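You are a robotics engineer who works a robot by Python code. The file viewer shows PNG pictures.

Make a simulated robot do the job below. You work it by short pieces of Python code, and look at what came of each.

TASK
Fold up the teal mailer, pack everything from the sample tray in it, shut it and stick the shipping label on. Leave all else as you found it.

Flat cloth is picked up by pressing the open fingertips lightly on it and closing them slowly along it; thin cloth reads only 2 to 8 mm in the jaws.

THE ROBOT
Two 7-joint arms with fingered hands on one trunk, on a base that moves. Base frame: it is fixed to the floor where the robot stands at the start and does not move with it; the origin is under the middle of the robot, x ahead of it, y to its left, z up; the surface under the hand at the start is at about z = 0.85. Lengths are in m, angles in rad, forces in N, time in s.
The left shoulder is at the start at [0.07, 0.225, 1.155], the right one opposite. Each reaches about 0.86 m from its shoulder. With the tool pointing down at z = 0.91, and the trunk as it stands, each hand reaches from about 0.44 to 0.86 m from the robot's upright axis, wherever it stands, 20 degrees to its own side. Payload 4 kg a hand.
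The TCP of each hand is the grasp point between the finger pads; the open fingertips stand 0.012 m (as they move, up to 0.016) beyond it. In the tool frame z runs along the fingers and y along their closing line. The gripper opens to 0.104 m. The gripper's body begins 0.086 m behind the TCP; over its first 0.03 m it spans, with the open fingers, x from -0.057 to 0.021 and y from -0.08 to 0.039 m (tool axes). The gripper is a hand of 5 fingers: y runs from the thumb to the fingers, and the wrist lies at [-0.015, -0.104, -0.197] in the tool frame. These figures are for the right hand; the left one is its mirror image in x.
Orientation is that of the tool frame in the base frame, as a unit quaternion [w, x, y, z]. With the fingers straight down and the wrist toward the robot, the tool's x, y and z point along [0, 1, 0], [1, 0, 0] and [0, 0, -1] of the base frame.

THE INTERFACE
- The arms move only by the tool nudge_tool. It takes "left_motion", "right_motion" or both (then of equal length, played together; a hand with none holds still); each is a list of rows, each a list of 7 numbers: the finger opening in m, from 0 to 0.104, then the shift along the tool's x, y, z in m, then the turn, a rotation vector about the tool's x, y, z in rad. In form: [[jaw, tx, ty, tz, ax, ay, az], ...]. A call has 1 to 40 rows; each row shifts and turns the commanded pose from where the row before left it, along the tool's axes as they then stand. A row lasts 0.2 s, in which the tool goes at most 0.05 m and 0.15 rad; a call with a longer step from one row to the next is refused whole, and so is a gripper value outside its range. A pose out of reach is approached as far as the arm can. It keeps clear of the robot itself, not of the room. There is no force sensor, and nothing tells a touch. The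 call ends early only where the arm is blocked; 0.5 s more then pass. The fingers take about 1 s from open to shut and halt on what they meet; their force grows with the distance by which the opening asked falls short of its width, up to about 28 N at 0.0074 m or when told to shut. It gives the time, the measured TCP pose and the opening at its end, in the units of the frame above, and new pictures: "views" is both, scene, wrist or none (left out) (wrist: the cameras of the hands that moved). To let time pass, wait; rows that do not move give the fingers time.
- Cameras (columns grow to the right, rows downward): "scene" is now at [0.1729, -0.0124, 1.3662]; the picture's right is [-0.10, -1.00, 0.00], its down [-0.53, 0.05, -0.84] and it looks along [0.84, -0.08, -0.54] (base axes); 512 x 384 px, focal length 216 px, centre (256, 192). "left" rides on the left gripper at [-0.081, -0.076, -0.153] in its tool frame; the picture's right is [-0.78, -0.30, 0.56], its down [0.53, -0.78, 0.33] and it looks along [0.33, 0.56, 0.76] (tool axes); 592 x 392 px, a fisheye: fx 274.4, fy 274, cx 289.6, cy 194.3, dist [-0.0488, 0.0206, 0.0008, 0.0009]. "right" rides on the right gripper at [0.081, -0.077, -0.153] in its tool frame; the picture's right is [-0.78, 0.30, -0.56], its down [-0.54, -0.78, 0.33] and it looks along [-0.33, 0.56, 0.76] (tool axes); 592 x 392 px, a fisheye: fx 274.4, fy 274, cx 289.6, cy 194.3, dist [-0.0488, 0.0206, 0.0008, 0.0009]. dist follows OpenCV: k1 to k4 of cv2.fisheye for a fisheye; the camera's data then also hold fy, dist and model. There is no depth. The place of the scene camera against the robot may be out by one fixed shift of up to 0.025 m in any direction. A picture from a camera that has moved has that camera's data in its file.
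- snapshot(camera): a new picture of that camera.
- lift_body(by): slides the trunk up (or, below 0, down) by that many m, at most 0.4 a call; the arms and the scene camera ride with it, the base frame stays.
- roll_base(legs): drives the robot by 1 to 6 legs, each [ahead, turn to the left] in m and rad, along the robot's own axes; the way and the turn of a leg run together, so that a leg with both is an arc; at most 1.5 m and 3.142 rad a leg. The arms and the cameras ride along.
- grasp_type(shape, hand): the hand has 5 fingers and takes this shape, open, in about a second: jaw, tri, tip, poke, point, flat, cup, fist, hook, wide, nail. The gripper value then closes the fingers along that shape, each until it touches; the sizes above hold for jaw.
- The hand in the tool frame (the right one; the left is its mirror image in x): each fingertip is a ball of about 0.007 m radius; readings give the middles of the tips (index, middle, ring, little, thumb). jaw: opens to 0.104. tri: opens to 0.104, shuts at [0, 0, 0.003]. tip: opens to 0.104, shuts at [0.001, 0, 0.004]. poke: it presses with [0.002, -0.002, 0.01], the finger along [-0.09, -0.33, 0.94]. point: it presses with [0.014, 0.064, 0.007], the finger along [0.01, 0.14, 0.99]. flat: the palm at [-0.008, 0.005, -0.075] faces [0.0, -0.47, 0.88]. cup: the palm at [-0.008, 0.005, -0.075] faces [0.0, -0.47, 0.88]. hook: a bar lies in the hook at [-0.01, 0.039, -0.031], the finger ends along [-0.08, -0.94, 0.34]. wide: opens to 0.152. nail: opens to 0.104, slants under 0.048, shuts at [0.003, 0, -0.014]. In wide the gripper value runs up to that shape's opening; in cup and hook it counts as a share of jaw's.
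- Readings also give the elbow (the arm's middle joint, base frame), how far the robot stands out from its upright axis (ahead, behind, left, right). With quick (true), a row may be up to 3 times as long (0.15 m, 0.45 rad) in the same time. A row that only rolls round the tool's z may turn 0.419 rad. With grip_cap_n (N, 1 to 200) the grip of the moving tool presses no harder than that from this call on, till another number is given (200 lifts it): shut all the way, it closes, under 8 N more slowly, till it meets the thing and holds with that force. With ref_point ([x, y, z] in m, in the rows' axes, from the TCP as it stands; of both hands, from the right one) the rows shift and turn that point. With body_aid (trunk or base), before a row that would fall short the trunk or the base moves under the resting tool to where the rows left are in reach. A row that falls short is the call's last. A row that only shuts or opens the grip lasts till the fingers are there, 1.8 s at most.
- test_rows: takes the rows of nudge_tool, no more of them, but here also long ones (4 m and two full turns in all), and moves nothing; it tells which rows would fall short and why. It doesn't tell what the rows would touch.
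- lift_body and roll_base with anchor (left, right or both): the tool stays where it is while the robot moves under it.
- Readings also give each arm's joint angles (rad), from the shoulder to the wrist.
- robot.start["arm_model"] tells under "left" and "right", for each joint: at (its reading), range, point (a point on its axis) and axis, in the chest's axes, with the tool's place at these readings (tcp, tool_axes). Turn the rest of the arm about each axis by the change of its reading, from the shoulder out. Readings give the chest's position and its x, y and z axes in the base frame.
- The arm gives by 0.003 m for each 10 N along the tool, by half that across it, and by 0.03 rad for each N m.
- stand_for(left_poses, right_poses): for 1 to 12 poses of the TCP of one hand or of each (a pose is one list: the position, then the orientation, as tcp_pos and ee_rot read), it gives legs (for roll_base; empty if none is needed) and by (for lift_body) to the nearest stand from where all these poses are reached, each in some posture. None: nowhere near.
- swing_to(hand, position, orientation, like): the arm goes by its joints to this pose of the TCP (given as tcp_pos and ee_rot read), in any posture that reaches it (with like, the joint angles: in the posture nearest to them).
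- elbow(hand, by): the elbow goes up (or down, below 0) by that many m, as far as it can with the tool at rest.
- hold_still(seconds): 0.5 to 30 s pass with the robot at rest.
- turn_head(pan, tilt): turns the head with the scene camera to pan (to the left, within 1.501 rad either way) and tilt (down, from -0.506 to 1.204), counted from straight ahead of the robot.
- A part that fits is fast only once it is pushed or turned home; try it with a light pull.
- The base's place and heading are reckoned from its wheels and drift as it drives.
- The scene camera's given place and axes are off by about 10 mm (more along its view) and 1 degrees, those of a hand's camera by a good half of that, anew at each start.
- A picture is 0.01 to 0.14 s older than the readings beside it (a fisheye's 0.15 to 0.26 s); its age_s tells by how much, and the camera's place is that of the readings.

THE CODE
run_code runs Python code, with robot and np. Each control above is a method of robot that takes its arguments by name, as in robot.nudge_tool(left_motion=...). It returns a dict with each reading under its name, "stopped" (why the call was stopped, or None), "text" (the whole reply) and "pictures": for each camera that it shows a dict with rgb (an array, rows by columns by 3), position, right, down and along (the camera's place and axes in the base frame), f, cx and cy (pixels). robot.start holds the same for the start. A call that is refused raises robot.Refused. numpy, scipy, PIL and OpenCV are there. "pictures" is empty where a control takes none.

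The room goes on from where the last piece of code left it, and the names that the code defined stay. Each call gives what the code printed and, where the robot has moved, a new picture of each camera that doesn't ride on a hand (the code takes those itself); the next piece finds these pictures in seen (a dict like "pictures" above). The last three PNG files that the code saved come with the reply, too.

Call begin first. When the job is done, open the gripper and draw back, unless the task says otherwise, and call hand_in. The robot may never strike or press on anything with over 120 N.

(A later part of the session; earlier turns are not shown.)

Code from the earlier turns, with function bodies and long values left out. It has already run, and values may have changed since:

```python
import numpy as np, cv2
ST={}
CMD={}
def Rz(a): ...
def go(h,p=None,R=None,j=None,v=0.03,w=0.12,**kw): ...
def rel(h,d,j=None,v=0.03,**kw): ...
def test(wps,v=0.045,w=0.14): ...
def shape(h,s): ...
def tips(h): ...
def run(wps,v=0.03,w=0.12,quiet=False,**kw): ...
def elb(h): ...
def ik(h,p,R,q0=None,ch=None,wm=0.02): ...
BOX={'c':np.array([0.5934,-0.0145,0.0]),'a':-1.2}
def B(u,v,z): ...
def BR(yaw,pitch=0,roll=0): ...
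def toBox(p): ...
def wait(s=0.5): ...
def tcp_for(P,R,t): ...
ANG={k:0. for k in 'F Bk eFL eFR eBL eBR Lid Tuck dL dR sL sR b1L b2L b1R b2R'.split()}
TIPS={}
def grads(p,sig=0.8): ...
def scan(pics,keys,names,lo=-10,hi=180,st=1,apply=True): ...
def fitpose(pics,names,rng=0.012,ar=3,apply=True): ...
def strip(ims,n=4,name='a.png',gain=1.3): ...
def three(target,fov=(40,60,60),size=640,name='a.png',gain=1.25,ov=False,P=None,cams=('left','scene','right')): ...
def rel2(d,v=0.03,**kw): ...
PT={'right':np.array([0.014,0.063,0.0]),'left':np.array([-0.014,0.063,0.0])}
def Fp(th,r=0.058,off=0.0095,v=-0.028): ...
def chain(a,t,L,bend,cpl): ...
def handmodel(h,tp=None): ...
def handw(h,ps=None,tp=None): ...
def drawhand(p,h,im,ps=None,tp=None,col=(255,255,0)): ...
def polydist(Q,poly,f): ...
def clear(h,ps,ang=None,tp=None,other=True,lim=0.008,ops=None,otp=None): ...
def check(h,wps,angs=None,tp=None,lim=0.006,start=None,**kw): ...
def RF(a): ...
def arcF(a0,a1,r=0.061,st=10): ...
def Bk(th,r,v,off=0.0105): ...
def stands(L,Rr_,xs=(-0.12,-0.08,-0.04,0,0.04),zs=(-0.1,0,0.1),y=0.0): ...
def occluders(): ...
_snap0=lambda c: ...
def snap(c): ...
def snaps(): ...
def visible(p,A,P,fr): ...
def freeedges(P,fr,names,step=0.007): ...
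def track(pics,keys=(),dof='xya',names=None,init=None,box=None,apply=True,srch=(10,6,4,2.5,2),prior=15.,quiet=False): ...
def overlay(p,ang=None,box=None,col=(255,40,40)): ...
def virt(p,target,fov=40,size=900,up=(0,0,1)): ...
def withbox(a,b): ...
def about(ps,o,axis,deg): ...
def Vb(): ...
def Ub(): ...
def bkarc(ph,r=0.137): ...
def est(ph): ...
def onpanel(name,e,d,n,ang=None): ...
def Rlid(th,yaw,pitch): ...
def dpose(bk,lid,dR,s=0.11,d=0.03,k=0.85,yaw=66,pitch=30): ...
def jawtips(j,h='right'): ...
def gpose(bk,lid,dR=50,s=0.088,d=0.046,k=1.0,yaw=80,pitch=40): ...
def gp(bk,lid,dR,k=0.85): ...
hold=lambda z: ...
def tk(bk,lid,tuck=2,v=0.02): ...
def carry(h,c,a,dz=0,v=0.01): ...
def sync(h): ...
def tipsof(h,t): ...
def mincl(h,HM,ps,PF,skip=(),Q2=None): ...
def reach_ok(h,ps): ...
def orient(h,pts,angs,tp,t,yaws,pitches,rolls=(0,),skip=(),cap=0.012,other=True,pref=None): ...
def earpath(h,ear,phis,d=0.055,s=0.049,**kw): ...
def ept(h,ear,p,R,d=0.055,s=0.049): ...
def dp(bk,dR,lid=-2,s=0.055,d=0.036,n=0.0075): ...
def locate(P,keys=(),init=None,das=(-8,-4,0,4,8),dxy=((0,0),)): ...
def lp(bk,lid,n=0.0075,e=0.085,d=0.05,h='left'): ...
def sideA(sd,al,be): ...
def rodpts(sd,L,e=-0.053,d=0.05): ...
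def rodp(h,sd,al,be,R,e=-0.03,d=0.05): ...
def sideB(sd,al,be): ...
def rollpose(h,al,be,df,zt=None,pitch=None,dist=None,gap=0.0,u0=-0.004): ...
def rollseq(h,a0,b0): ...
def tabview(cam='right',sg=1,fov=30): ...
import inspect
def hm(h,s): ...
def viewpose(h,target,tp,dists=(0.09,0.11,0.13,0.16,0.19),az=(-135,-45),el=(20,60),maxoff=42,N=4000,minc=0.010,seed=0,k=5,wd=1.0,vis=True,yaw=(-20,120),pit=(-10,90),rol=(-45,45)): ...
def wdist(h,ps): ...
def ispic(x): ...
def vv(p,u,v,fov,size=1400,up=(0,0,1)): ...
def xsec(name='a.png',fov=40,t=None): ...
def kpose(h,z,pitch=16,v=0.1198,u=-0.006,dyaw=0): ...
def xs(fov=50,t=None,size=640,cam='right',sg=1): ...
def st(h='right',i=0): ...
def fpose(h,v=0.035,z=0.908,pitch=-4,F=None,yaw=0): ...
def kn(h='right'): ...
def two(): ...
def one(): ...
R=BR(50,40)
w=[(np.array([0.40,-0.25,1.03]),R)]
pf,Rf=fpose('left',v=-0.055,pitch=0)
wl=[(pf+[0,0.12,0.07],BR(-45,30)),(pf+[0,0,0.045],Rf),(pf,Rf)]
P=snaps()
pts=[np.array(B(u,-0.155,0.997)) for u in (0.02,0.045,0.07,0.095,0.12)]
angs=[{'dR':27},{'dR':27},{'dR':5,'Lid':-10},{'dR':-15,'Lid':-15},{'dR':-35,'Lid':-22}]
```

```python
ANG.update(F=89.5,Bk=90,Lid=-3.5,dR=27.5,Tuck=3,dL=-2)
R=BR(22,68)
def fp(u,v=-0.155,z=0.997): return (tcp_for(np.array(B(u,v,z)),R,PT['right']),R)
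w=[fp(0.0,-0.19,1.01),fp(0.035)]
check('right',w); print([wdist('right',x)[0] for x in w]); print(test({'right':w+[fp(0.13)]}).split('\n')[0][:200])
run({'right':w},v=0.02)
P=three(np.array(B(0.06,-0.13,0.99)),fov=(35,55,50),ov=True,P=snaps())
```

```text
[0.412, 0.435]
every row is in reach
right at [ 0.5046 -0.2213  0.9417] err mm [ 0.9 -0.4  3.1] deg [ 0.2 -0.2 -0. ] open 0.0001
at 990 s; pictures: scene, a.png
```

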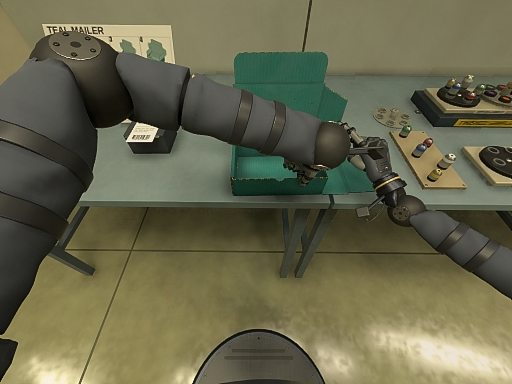

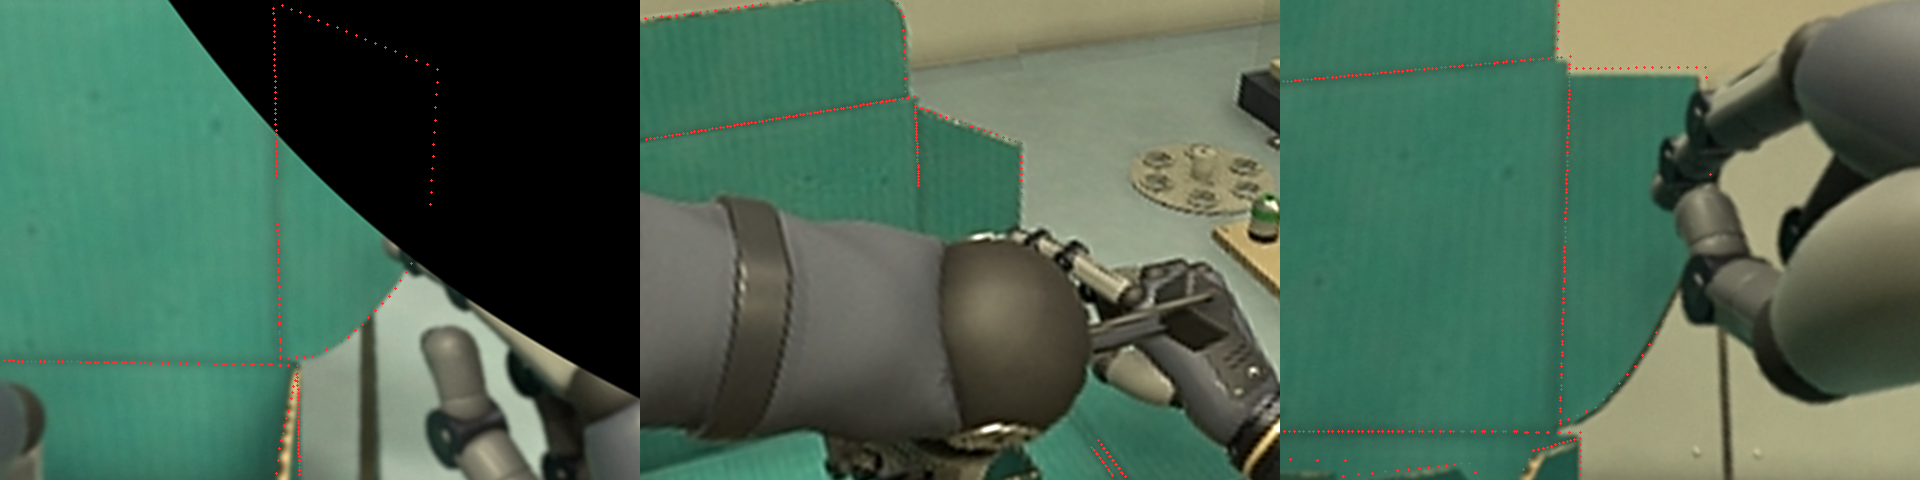

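```python
for u,ini in ((0.07,{'dR':10,'Lid':-8}),(0.095,{'dR':-8,'Lid':-14})):
    run({'right':[fp(u)]},v=0.006)
    P=snaps(); track(P,['Bk','Lid','dR','Tuck'],init=ini)
P=three(np.array(B(0.06,-0.1,0.99)),fov=(55,65,60),ov=True,P=P)
```

```text
right at [ 0.5388 -0.2201  0.9429] err mm [ 0.2 -0.1  4.3] deg [ 0.1 -0.3 -0. ] open 0.0001
track c [ 0.4799 -0.044   0.    ] a 1.6 d {'x': -0.7, 'y': 0.6, 'a': 0.4} {'Bk': 89.2, 'Lid': -8.0, 'dR': 19.7, 'Tuck': 3.3} n 678 med 0.45
right at [ 0.5633 -0.2194  0.9422] err mm [ 0.1 -0.9  3.6] deg [ 0.1 -0.2 -0.1] open 0.096
track c [ 0.4814 -0.0441  0.    ] a 1.4 d {'x': 1.5, 'y': -0.1, 'a': -0.8} {'Bk': 91.3, 'Lid': -14.3, 'dR': -6.1, 'Tuck': 2.8} n 721 med 0.42
at 993 s; pictures: scene, a.png
```

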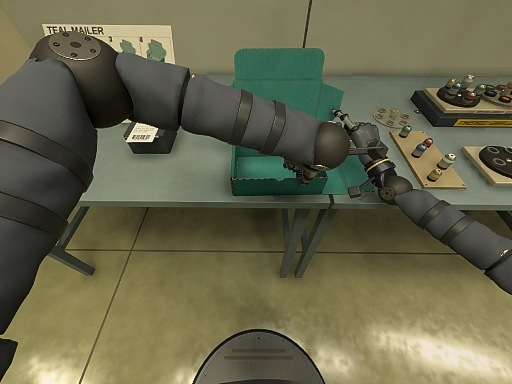

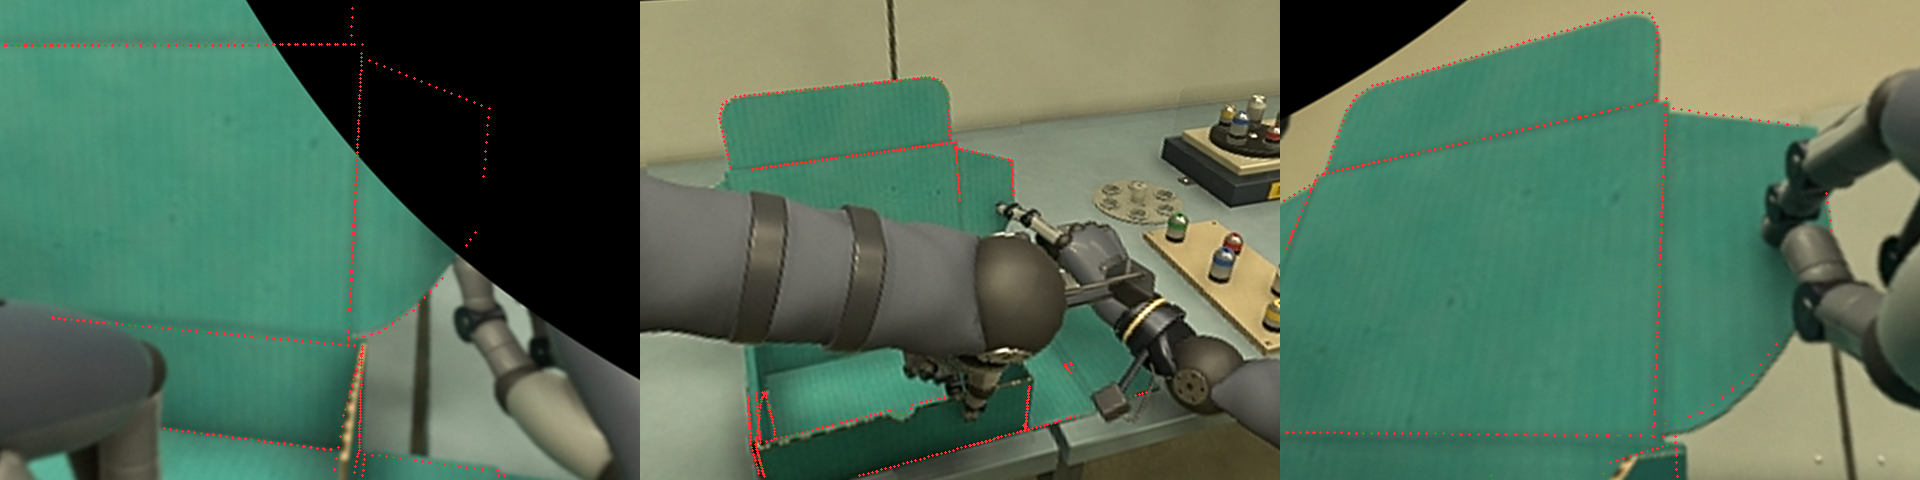

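```python
run({'right':[fp(0.12,-0.153,0.995)]},v=0.006)
P=snaps(); track(P,['Bk','Lid','dR','Tuck'],init={'dR':-30,'Lid':-17})
a=overlay(virt(P['right'],np.array(B(0.09,-0.1,0.99)),60,640))
run({'right':[fp(0.03,-0.165,0.997)]},v=0.008)
P=snaps(); track(P,['Bk','Lid','dR','Tuck'],init={'dR':0,'Lid':-6})
b=overlay(virt(P['right'],np.array(B(0.09,-0.1,0.99)),60,640)); c=overlay(virt(P['left'],np.array(B(0.03,0.05,0.92)),80,640))
strip([a,b,c],3)
```

```text
right at [ 0.5883 -0.2171  0.9415] err mm [-0.7 -0.8  4.9] deg [ 0.3 -0.3  0.1] open 0.0
track c [ 0.4819 -0.0445  0.    ] a 1.7 d {'x': 0.5, 'y': -0.4, 'a': 1.1} {'Bk': 88.0, 'Lid': -13.2, 'dR': -23.5, 'Tuck': 2.8} n 746 med 0.41
right at [ 0.5013 -0.2329  0.9438] err mm [ 0.5 -2.2  5.2] deg [ 0.2 -0.2 -0.1] open 0.0958
track c [ 0.4786 -0.0441  0.    ] a 2.0 d {'x': -3.3, 'y': 0.4, 'a': 1.0} {'Bk': 87.0, 'Lid': -5.4, 'dR': -3.9, 'Tuck': 4.1} n 761 med 0.43
at 998 s; pictures: scene, a.png
```

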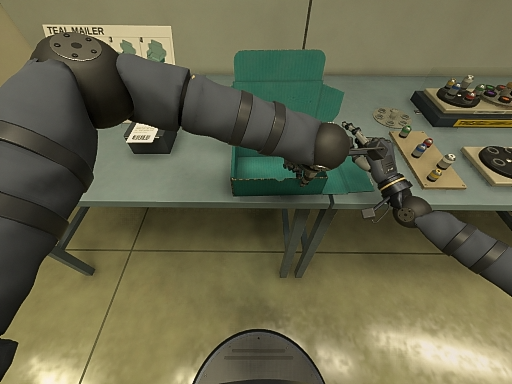

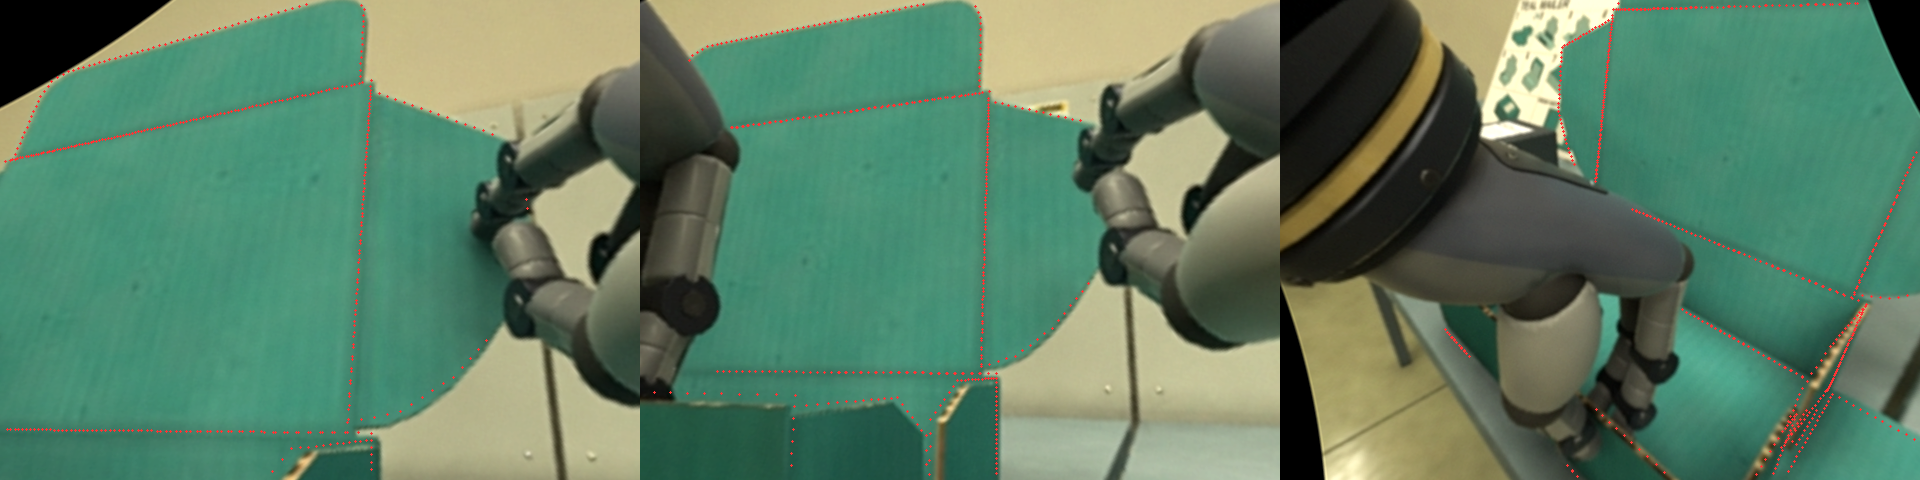

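```python
w=[(np.array([0.40,-0.32,0.98]),BR(35,65))]; check('right',w); run({'right':w},v=0.03)
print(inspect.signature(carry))
rel('left',[0,0,0.0035],v=0.003,quiet=True)
cT=np.array([0.471,0.01,0]); aT=-15
def carrypose(h,c,a):
    Rr=Rz(a-BOX['a']); p,R=CMD[h]; return (np.array(c)+Rr@(p-BOX['c']),Rr@R)
ps=carrypose('left',cT,aT); print(ps[0]); print(test({'left':[ps]}).split('\n')[0][:200])
go('left',ps[0],ps[1],v=0.008,w=0.03)
BOX.update(c=cT,a=aT); ANG.update(Bk=88.5,Lid=-6.5)
P=snaps(); locate(P,['F','Bk','Lid'],das=(-3,0,3,6))
P=three(np.array(B(0,-0.1,0.9)),fov=(60,80,70),ov=True,P=P)
```

```text
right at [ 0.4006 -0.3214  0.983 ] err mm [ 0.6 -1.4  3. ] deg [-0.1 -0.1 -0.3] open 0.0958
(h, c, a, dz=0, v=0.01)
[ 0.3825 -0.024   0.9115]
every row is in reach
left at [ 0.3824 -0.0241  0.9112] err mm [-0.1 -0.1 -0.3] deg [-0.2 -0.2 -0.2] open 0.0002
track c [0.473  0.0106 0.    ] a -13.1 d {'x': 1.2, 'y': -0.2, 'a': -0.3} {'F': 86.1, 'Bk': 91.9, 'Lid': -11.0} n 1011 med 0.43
at 1002 s; pictures: scene, a.png
```

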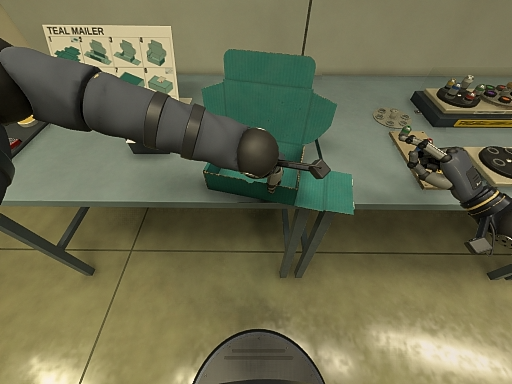

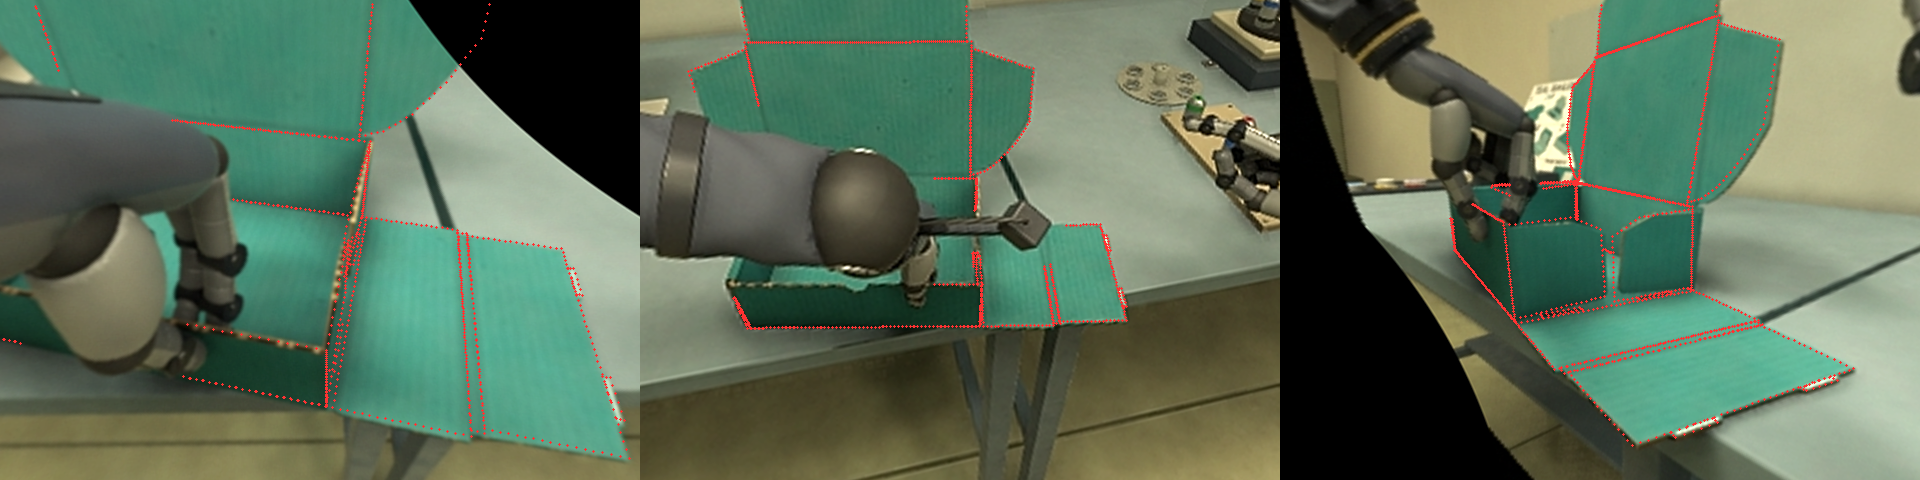

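```python
go('left',j=0.035,quiet=True); wait(0.3)
P=snaps(); track(P,['F','Bk','Lid'],init={'Bk':88,'Lid':-6})
pf,Rf=fpose('left',v=0.02,z=0.906,pitch=-3)
run({'left':[(CMD['left'][0]+[0,0,0.03],None),(pf+[0,0,0.03],Rf)]},v=0.02); go('left',pf,Rf,v=0.012)
go('left',j=0.0,grip_cap_n=22); rel('left',[0,0,-0.0045],v=0.003)
P=snaps(); track(P,['F','Bk','Lid','eFR','eBR'])
P=three(np.array(B(0,-0.1,0.9)),fov=(50,60,50),ov=True,P=P)
```

```text
Traceback (most recent call last):
  File "code171", line 1, in <module>
    go('left',j=0.035,quiet=True); wait(0.3)
                                   ~~~~^^^^^
Refused: 0.3 is not a number from 0.5 to 30
at 1004 s; pictures: scene
```

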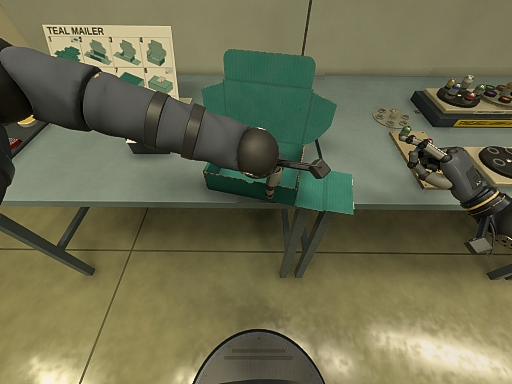

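```python
P=snaps(); track(P,['F','Bk','Lid'],init={'Bk':88,'Lid':-6})
pf,Rf=fpose('left',v=0.02,z=0.906,pitch=-3)
run({'left':[(CMD['left'][0]+[0,0,0.03],None),(pf+[0,0,0.03],Rf)]},v=0.02); go('left',pf,Rf,v=0.012)
go('left',j=0.0,grip_cap_n=22); rel('left',[0,0,-0.0045],v=0.003)
P=snaps(); track(P,['F','Bk','Lid','eFR','eBR'])
P=three(np.array(B(0,-0.1,0.9)),fov=(50,60,50),ov=True,P=P)
```

```text
track c [0.4722 0.0108 0.    ] a -13.2 d {'x': -0.8, 'y': 0.2, 'a': -0.2} {'F': 88.7, 'Bk': 91.5, 'Lid': -10.4} n 1027 med 0.42
left at [0.3994 0.0481 0.9394] err mm [ 0.5 -0.4 -0.6] deg [-0.2 -0.1 -0.2] open 0.0367
left at [0.4003 0.0475 0.9089] err mm [ 1.4 -1.  -1.1] deg [-0.1 -0.  -0.2] open 0.0367
left at [0.4004 0.0479 0.909 ] err mm [ 1.4 -0.6 -1. ] deg [-0.  -0.3 -0. ] open 0.0
left at [0.3988 0.0479 0.9099] err mm [-0.2 -0.6  4.4] deg [-0.2 -0.3 -0.4] open 0.0
track c [0.4675 0.0064 0.    ] a -15.9 d {'x': -4.7, 'y': -4.4, 'a': -9.1} {'F': 87.3, 'Bk': 88.7, 'Lid': -5.9, 'eFR': 94.7, 'eBR': 94.5} n 1099 med 0.46
at 1010 s; pictures: scene, a.png
```

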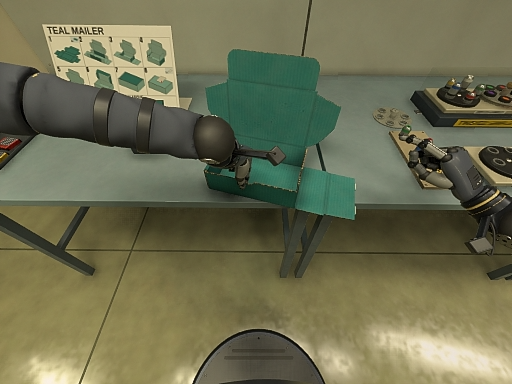

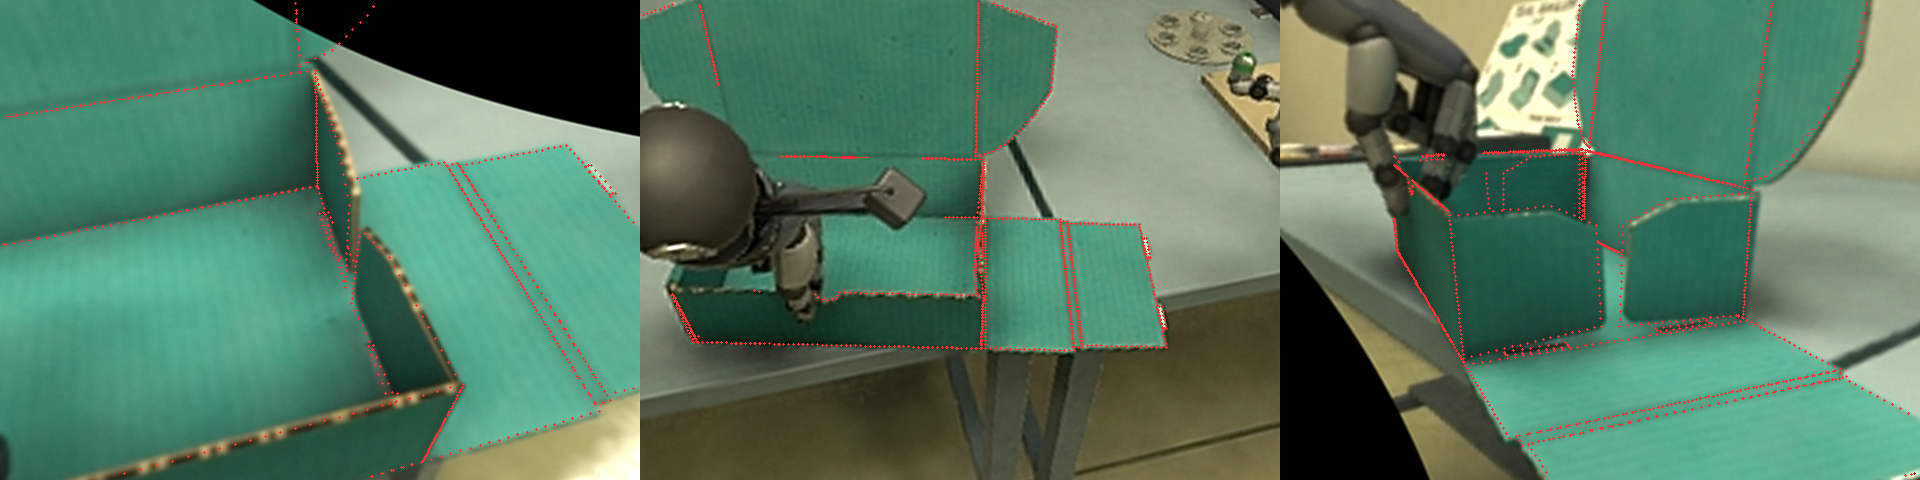

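```python
ps=about(CMD['left'],np.array(B(-0.079,0,0.852)),Vb(),3.0); go('left',ps[0],ps[1],v=0.002,w=0.02)
P=snaps(); track(P,['F','Bk','Lid','eFR','eBR'],init={'F':90})
SEQ=[(-5,0,-0.05,0.05),(5,5,-0.05,0.05),(20,12,-0.04,0.05),(40,14,-0.03,0.05),(60,14,-0.03,0.05),(78,14,-0.03,0.05),(90,20,-0.03,0.045),(90,45,-0.03,0.035),(90,70,-0.03,0.03),(90,97,-0.03,0.03)]
pts=[onpanel('iR',e,d,-0.0105,sideA('R',al,be)) for al,be,e,d in SEQ]; angs=[sideA('R',max(al,0),be) for al,be,e,d in SEQ]
print(np.round([toBox(p) for p in pts],3))
W=orient('right',pts,angs,TIPS['point'],PT['right'],range(30,101,10),range(0,101,10),(-20,0,20),skip=[('iR','idx3'),('table','idx3')],pref=(70,50,0))
```

```text
left at [0.4012 0.0468 0.9087] err mm [-0.5 -0.9  3.4] deg [-0.1 -0.3 -0.2] open 0.0
track c [0.4669 0.0065 0.    ] a -15.8 d {'x': -0.7, 'y': 0.1, 'a': 0.2} {'F': 91.5, 'Bk': 88.2, 'Lid': -5.6, 'eFR': 94.2, 'eBR': 94.2} n 1109 med 0.46
[[-0.05  -0.253  0.83 ]
 [-0.05  -0.255  0.858]
 [-0.04  -0.247  0.898]
 [-0.03  -0.222  0.939]
 [-0.03  -0.187  0.968]
 [-0.03  -0.148  0.982]
 [-0.03  -0.116  0.979]
 [-0.03  -0.103  0.965]
 [-0.03  -0.094  0.952]
 [-0.03  -0.087  0.937]]
[((60, 100, 0), 14, 'iR:idx2'), ((60, 100, 0), 5, 'iR:idx2'), ((40, 100, 0), 9, 'iR:idx2'), ((50, 90, 0), 12, 'table:ring2'), ((60, 70, 0), 13, 'iR:idx2'), ((70, 60, 0), 16, 'iR:idx2'), ((70, 50, 0), 17, 'iR:idx2'), ((70, 40, 0), 18, 'iR:idx2'), ((70, 30, 0), 18, 'iR:idx2'), ((80, 20, 0), 11, 'bR:th3')]
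at 1011 s; pictures: scene
```

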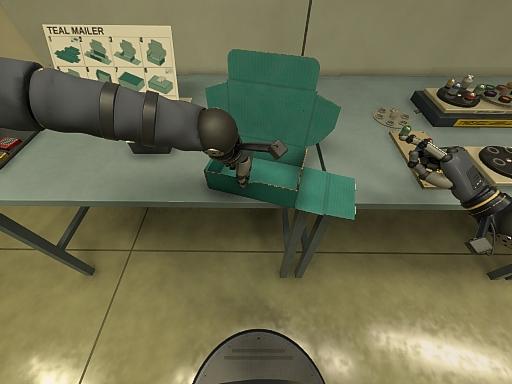

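```python
YP=[(60,92),(60,92),(55,88),(55,80),(62,65),(70,55),(75,45),(75,38),(78,28),(80,18)]
W=[(tcp_for(p,BR(*yp),PT['right']),BR(*yp)) for p,yp in zip(pts,YP)]
pre=[(np.array([0.30,-0.33,0.90]),BR(55,85)),(W[0][0]+[-0.04,-0.05,-0.005],W[0][1])]
check('right',pre+W,[angs[0]]*2+angs,lim=0.006)
print([wdist('right',x)[0] for x in pre+W]); print(test({'right':pre+W}).split('\n')[0][:250])
```

```text
wp 3 {'iR:idx2': 3, 'iR:idx3': 1}
 wp 4 {'iR:idx2': 4, 'iR:idx3': 1}
 wp 5 {'iR:idx3': 1}
 wp 6 {'iR:idx3': 1}
 wp 7 {'iR:idx3': 1}
 wp 8 {'iR:idx3': 1}
 wp 9 {'iR:idx3': 1}
 wp 10 {'iR:idx3': 0}
 wp 11 {'iR:idx3': 0}
[0.465, 0.593, 0.591, 0.568, 0.516, 0.459, 0.404, 0.393, 0.392, 0.387, 0.393, 0.401]
every row is in reach
at 1011 s; pictures: scene
```

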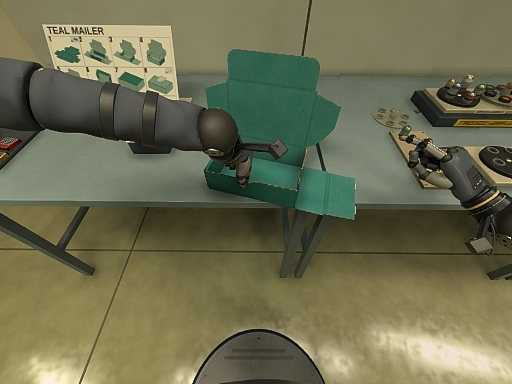

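```python
run({'right':pre},v=0.025); run({'right':W[:1]},v=0.012)
t0=np.array(B(-0.03,-0.2,0.89))
ims=[virt(snap('left'),t0,60,640)['rgb']]
run({'right':W[1:3]},v=0.008,w=0.05); ims.append(virt(snap('left'),t0,60,640)['rgb'])
run({'right':W[3:4]},v=0.01,w=0.05)
P=snaps(); track(P,['sR','b1R+b2R'],init=angs[3]); ims.append(overlay(virt(P['left'],t0,60,640)))
strip(ims,3)
```

```text
right at [ 0.3221 -0.2834  0.7663] err mm [ 1.  -2.   4.1] deg [ 0.1 -0.3 -0.1] open 0.0958
right at [ 0.3617 -0.2329  0.7719] err mm [ 0.6 -1.5  4.7] deg [ 0.1 -0.2 -0.2] open 0.0958
right at [ 0.3702 -0.2345  0.8394] err mm [ 2.1 -2.2  4.4] deg [ 0.1 -0.2 -0. ] open 0.0958
right at [ 0.3776 -0.2197  0.8809] err mm [-0.1 -2.7  4. ] deg [-0.1 -0.1 -0.1] open 0.0958
track c [0.4687 0.0095 0.    ] a -15.4 d {'x': 1.8, 'y': 3.0, 'a': 1.6} {'sR': 39.9, 'b1R+b2R': 6.6} n 889 med 0.48
at 1020 s; pictures: scene, a.png
```

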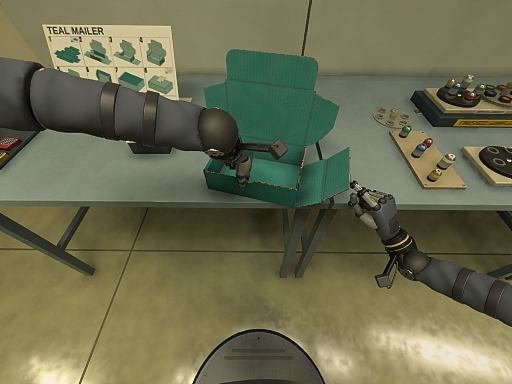

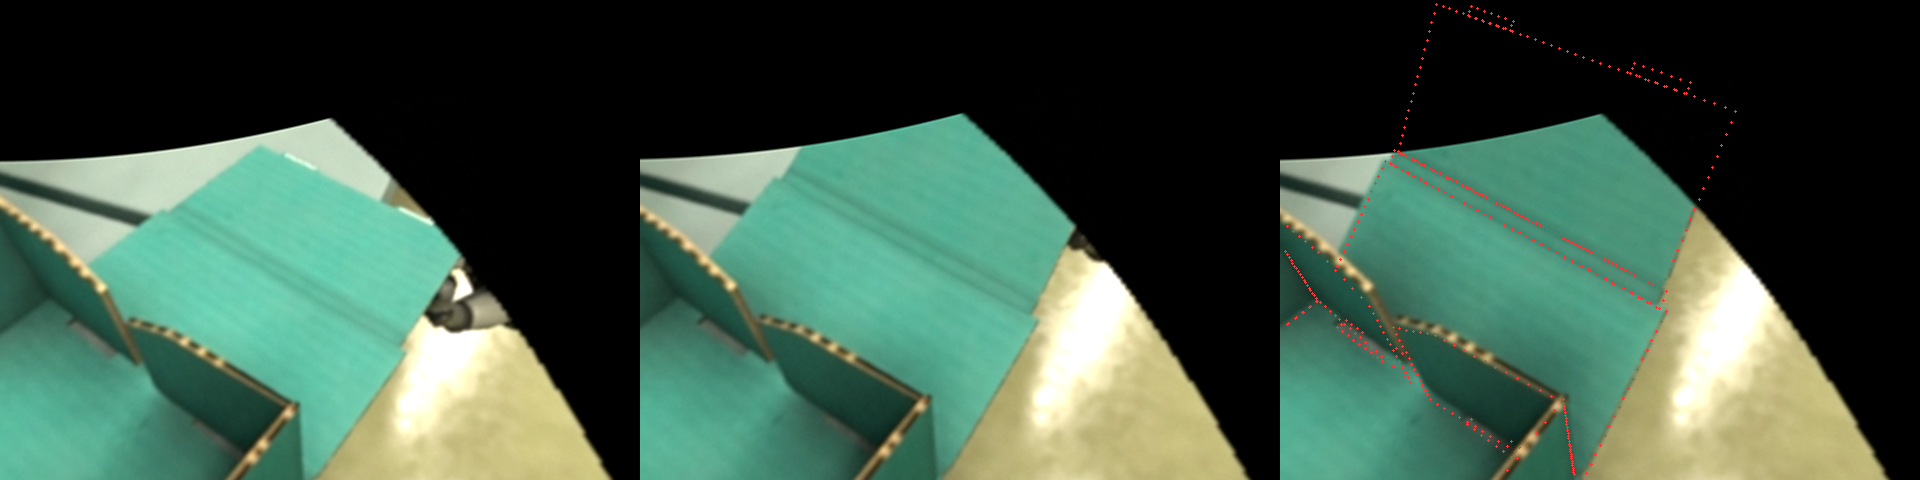

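```python
sync('right')
def Wi(i): 
    al,be,e,d=SEQ[i]; R=BR(*YP[i]); return (tcp_for(onpanel('iR',e,d,-0.0105,sideA('R',al,be)),R,PT['right']),R)
ims=[]
for i in (4,5,6):
    run({'right':[Wi(i)]},v=0.008,w=0.05)
    P=snaps(); track(P,['sR','b1R+b2R'],init=angs[i]); ims.append(np.vstack([overlay(virt(P['scene'],np.array(B(0,-0.1,0.93)),40,640)),overlay(virt(P['right'],np.array(B(0,-0.12,0.93)),70,640))]))
strip(ims,3)
```

```text
right at [ 0.3828 -0.1908  0.9124] err mm [0.6 0.7 1.8] deg [ 0.4 -0.1 -0.3] open 0.0958
track c [0.4697 0.0088 0.    ] a -15.4 d {'x': 1.1, 'y': -0.7, 'a': -0.1} {'sR': 61.3, 'b1R+b2R': 6.7} n 848 med 0.48
right at [ 0.3926 -0.1617  0.9303] err mm [0.5 1.4 0.2] deg [-0.  -0.3 -0.1] open 0.0002
track c [0.4676 0.0091 0.    ] a -15.0 d {'x': -2.1, 'y': 0.2, 'a': 1.2} {'sR': 79.1, 'b1R+b2R': 7.0} n 847 med 0.49
right at [ 0.3988 -0.1392  0.9332] err mm [ 0.5  1.8 -1. ] deg [ 0.2 -0.1 -0.4] open 0.0962
track c [0.4699 0.0079 0.    ] a -14.9 d {'x': 2.2, 'y': -1.2, 'a': 0.4} {'sR': 92.3, 'b1R+b2R': 7.7} n 823 med 0.53
at 1025 s; pictures: scene, a.png
```

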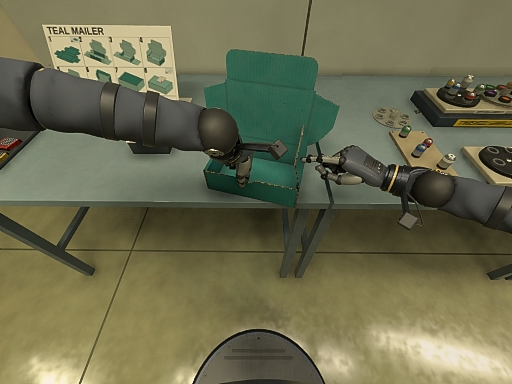

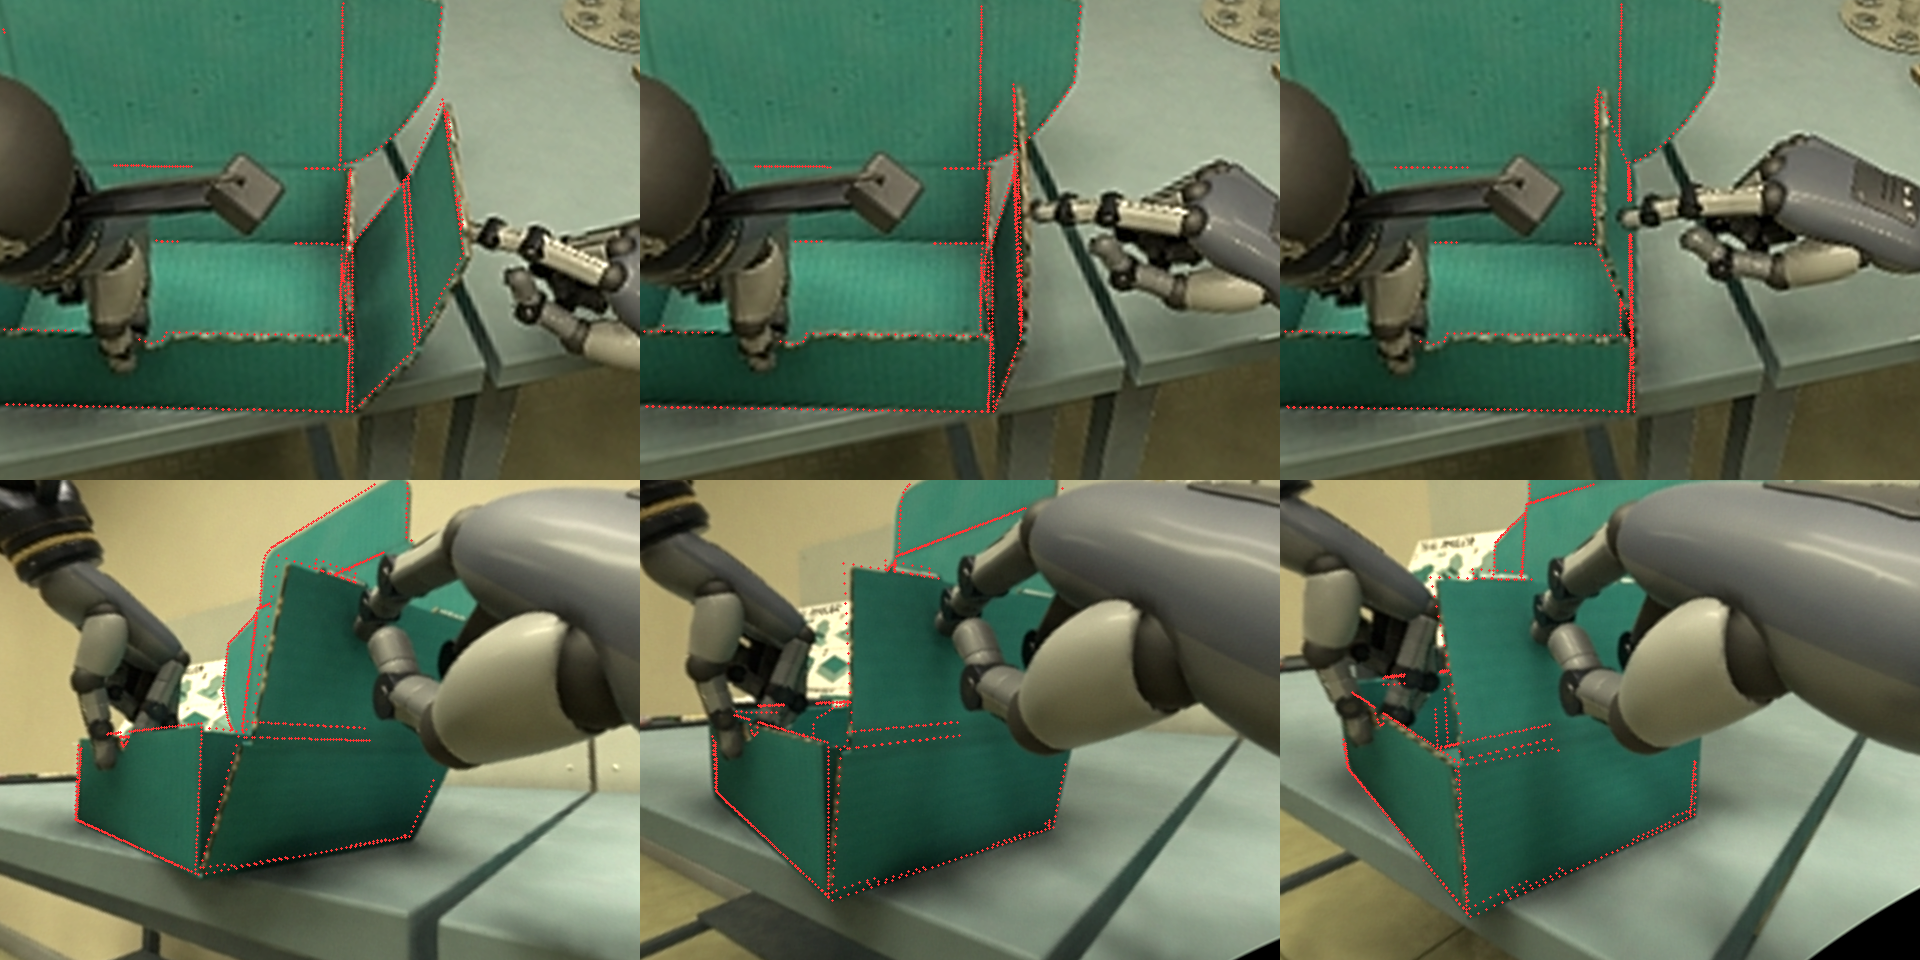

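```python
def Wr(be,d,yp,e=-0.03,b1=None):
    A=sideB('R',90,be) if b1 is None else {'sR':90,'b1R':b1,'b2R':be-b1}
    R=BR(*yp); return (tcp_for(onpanel('iR',e,d,-0.0095,A),R,PT['right']),R),A
ims=[]
for be,d,yp,b1 in ((45,0.035,(75,38),28),(72,0.028,(78,26),50),(97,0.024,(80,14),72)):
    ps,A=Wr(be,d,yp,b1=b1); check('right',[ps],[A],lim=0.0)
    run({'right':[ps]},v=0.005,w=0.05)
    P=snaps(); track(P,['b2R'],init=A); print(np.round(ST['right_fingertips'][0],4))
    ims.append(np.vstack([overlay(virt(P['scene'],np.array(B(0,-0.1,0.93)),40,640)),virt(P['right'],np.array(B(-0.06,-0.11,0.93)),30,640)['rgb']]))
strip(ims,3)
```

```text
wp 0 {'iR:idx3': -1}
right at [ 0.4046 -0.1305  0.9262] err mm [2.6 2.1 1.3] deg [ 0.4 -0.3  0.2] open 0.0
track c [0.4707 0.0086 0.    ] a -15.1 d {'x': 0.8, 'y': 0.7, 'a': -0.5} {'b2R': 12.3} n 748 med 0.50
[ 0.0141  0.0647 -0.0017]
right at [ 0.4046 -0.1297  0.9228] err mm [0.6 1.4 2.2] deg [ 0.5 -0.2 -0.4] open 0.0
track c [0.4697 0.0087 0.    ] a -15.2 d {'x': -1.1, 'y': 0.1, 'a': -0.5} {'b2R': 11.4} n 756 med 0.57
[0.0143 0.062  0.0005]
 wp 0 {'iR:idx3': -1}
right at [ 0.4041 -0.1323  0.9207] err mm [0.8 0.5 1.3] deg [ 0.3 -0.3 -0.2] open 0.0
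track c [0.4695 0.0085 0.    ] a -15.3 d {'x': -0.1, 'y': -0.2, 'a': -0.0} {'b2R': 9.4} n 821 med 0.48
[0.0143 0.062  0.0005]
at 1029 s; pictures: scene, a.png
```

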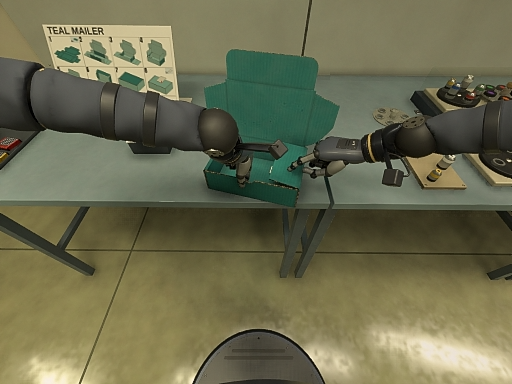

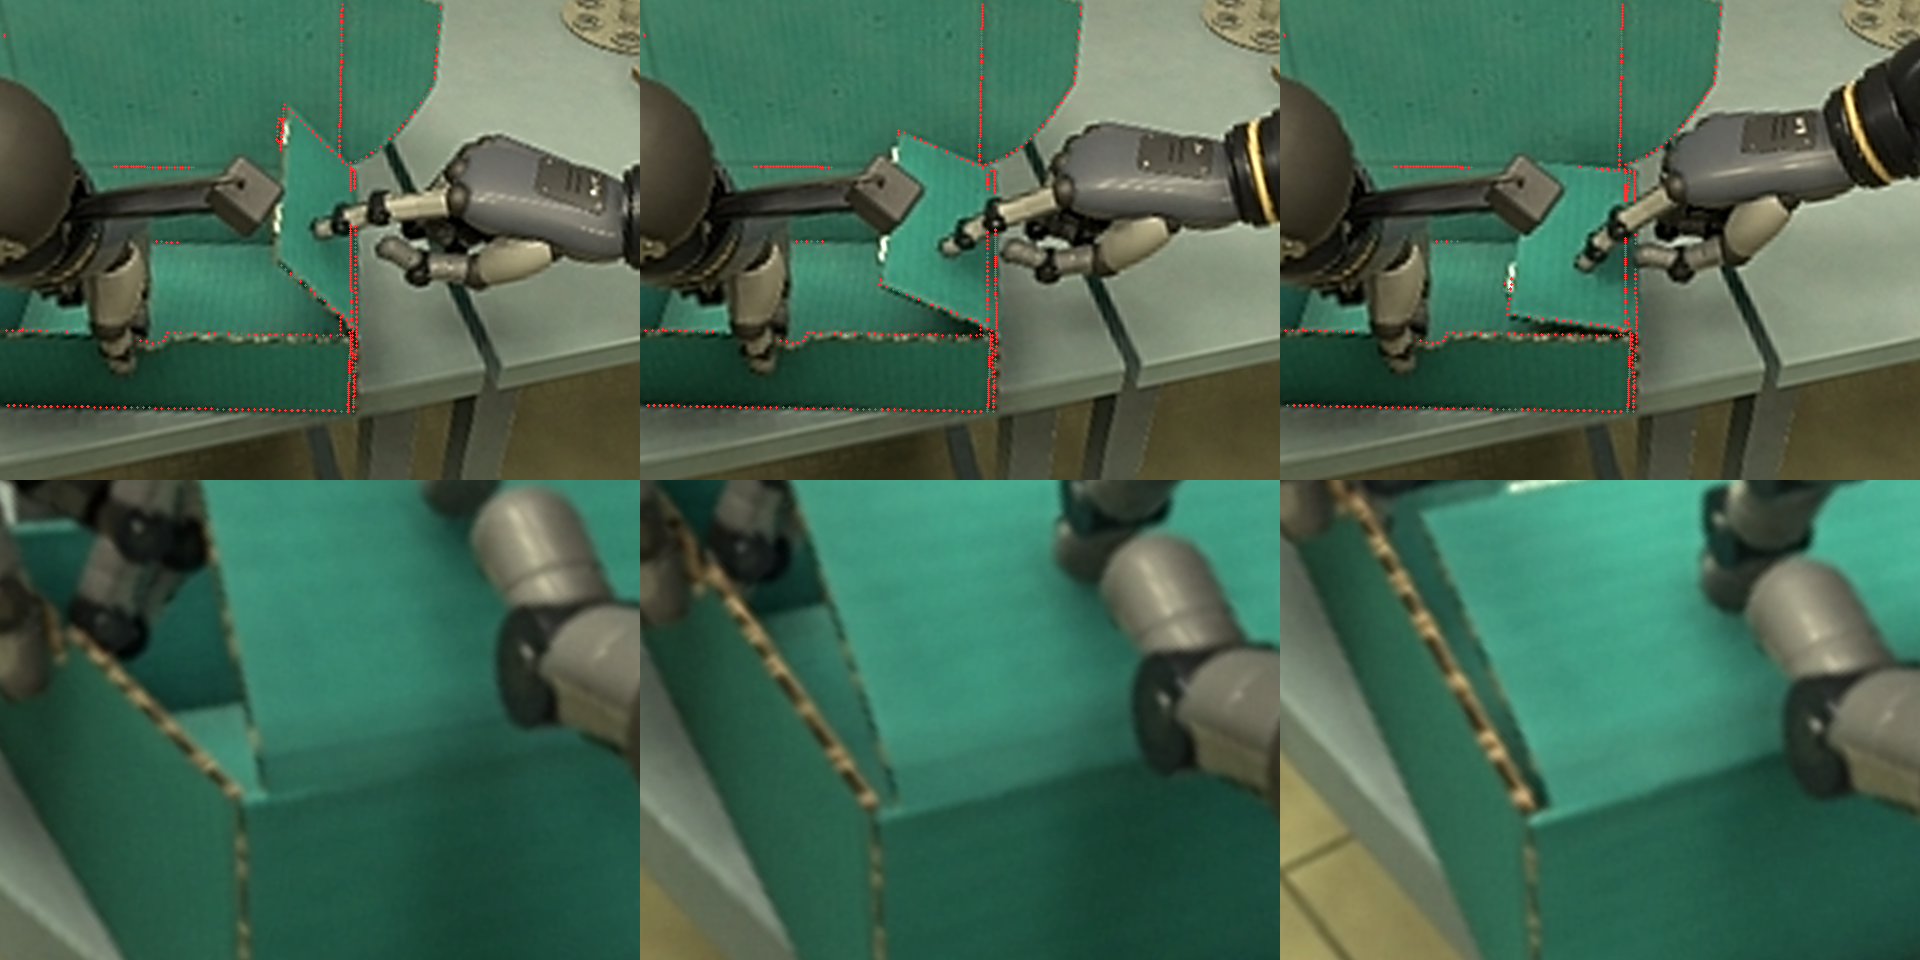

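```python
ps=about(CMD['left'],np.array(B(-0.079,0,0.852)),Vb(),-1.7); go('left',ps[0],ps[1],v=0.002,w=0.02,quiet=True)
ims=[]
for be,d,yp,b1 in ((115,0.022,(80,4),90),(132,0.022,(80,-6),92),(148,0.024,(80,-16),92)):
    ps,A=Wr(be,d,yp,b1=b1); check('right',[ps],[A],lim=0.003)
    run({'right':[ps]},v=0.004,w=0.05)
    A['b2R']-=18
    P=snaps(); track(P,['b2R'],init=A); print(np.round(ST['right_fingertips'][0],4),np.round(toBox(tips('right')[0]),4))
    ims.append(np.vstack([overlay(virt(P['scene'],np.array(B(0,-0.1,0.93)),40,640)),virt(P['right'],np.array(B(-0.06,-0.11,0.92)),30,640)['rgb']]))
strip(ims,3)
```

```text
wp 0 {'iR:idx3': -1}
right at [ 0.4051 -0.1339  0.9219] err mm [2.8 1.3 1. ] deg [ 0.3 -0.2 -0.1] open 0.0001
track c [0.4669 0.0068 0.    ] a -15.1 d {'x': -2.6, 'y': -1.7, 'a': 0.6} {'b2R': 12.4} n 778 med 0.44
[0.0141 0.0611 0.0001] [-0.0262 -0.0895  0.9264]
 wp 0 {'iR:idx3': -2}
right at [ 0.4024 -0.1377  0.9276] err mm [2.6 0.5 2.9] deg [ 0.7 -0.6 -0.6] open 0.0001
track c [0.4667 0.0063 0.    ] a -14.7 d {'x': -0.2, 'y': -0.5, 'a': 1.3} {'b2R': 19.7} n 713 med 0.52
[ 0.0141  0.0647 -0.0012] [-0.0272 -0.0895  0.923 ]
 wp 0 {'iR:idx3': 2}
right at [ 0.4051 -0.1343  0.9315] err mm [4.2 4.8 3.7] deg [ 0.6 -0.5 -0.4] open 0.0001
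track c [0.4668 0.007  0.    ] a -14.8 d {'x': 0.1, 'y': 0.7, 'a': -0.3} {'b2R': 34.4} n 689 med 0.47
[0.0139 0.0639 0.0006] [-0.0262 -0.0894  0.9141]
at 1034 s; pictures: scene, a.png
```

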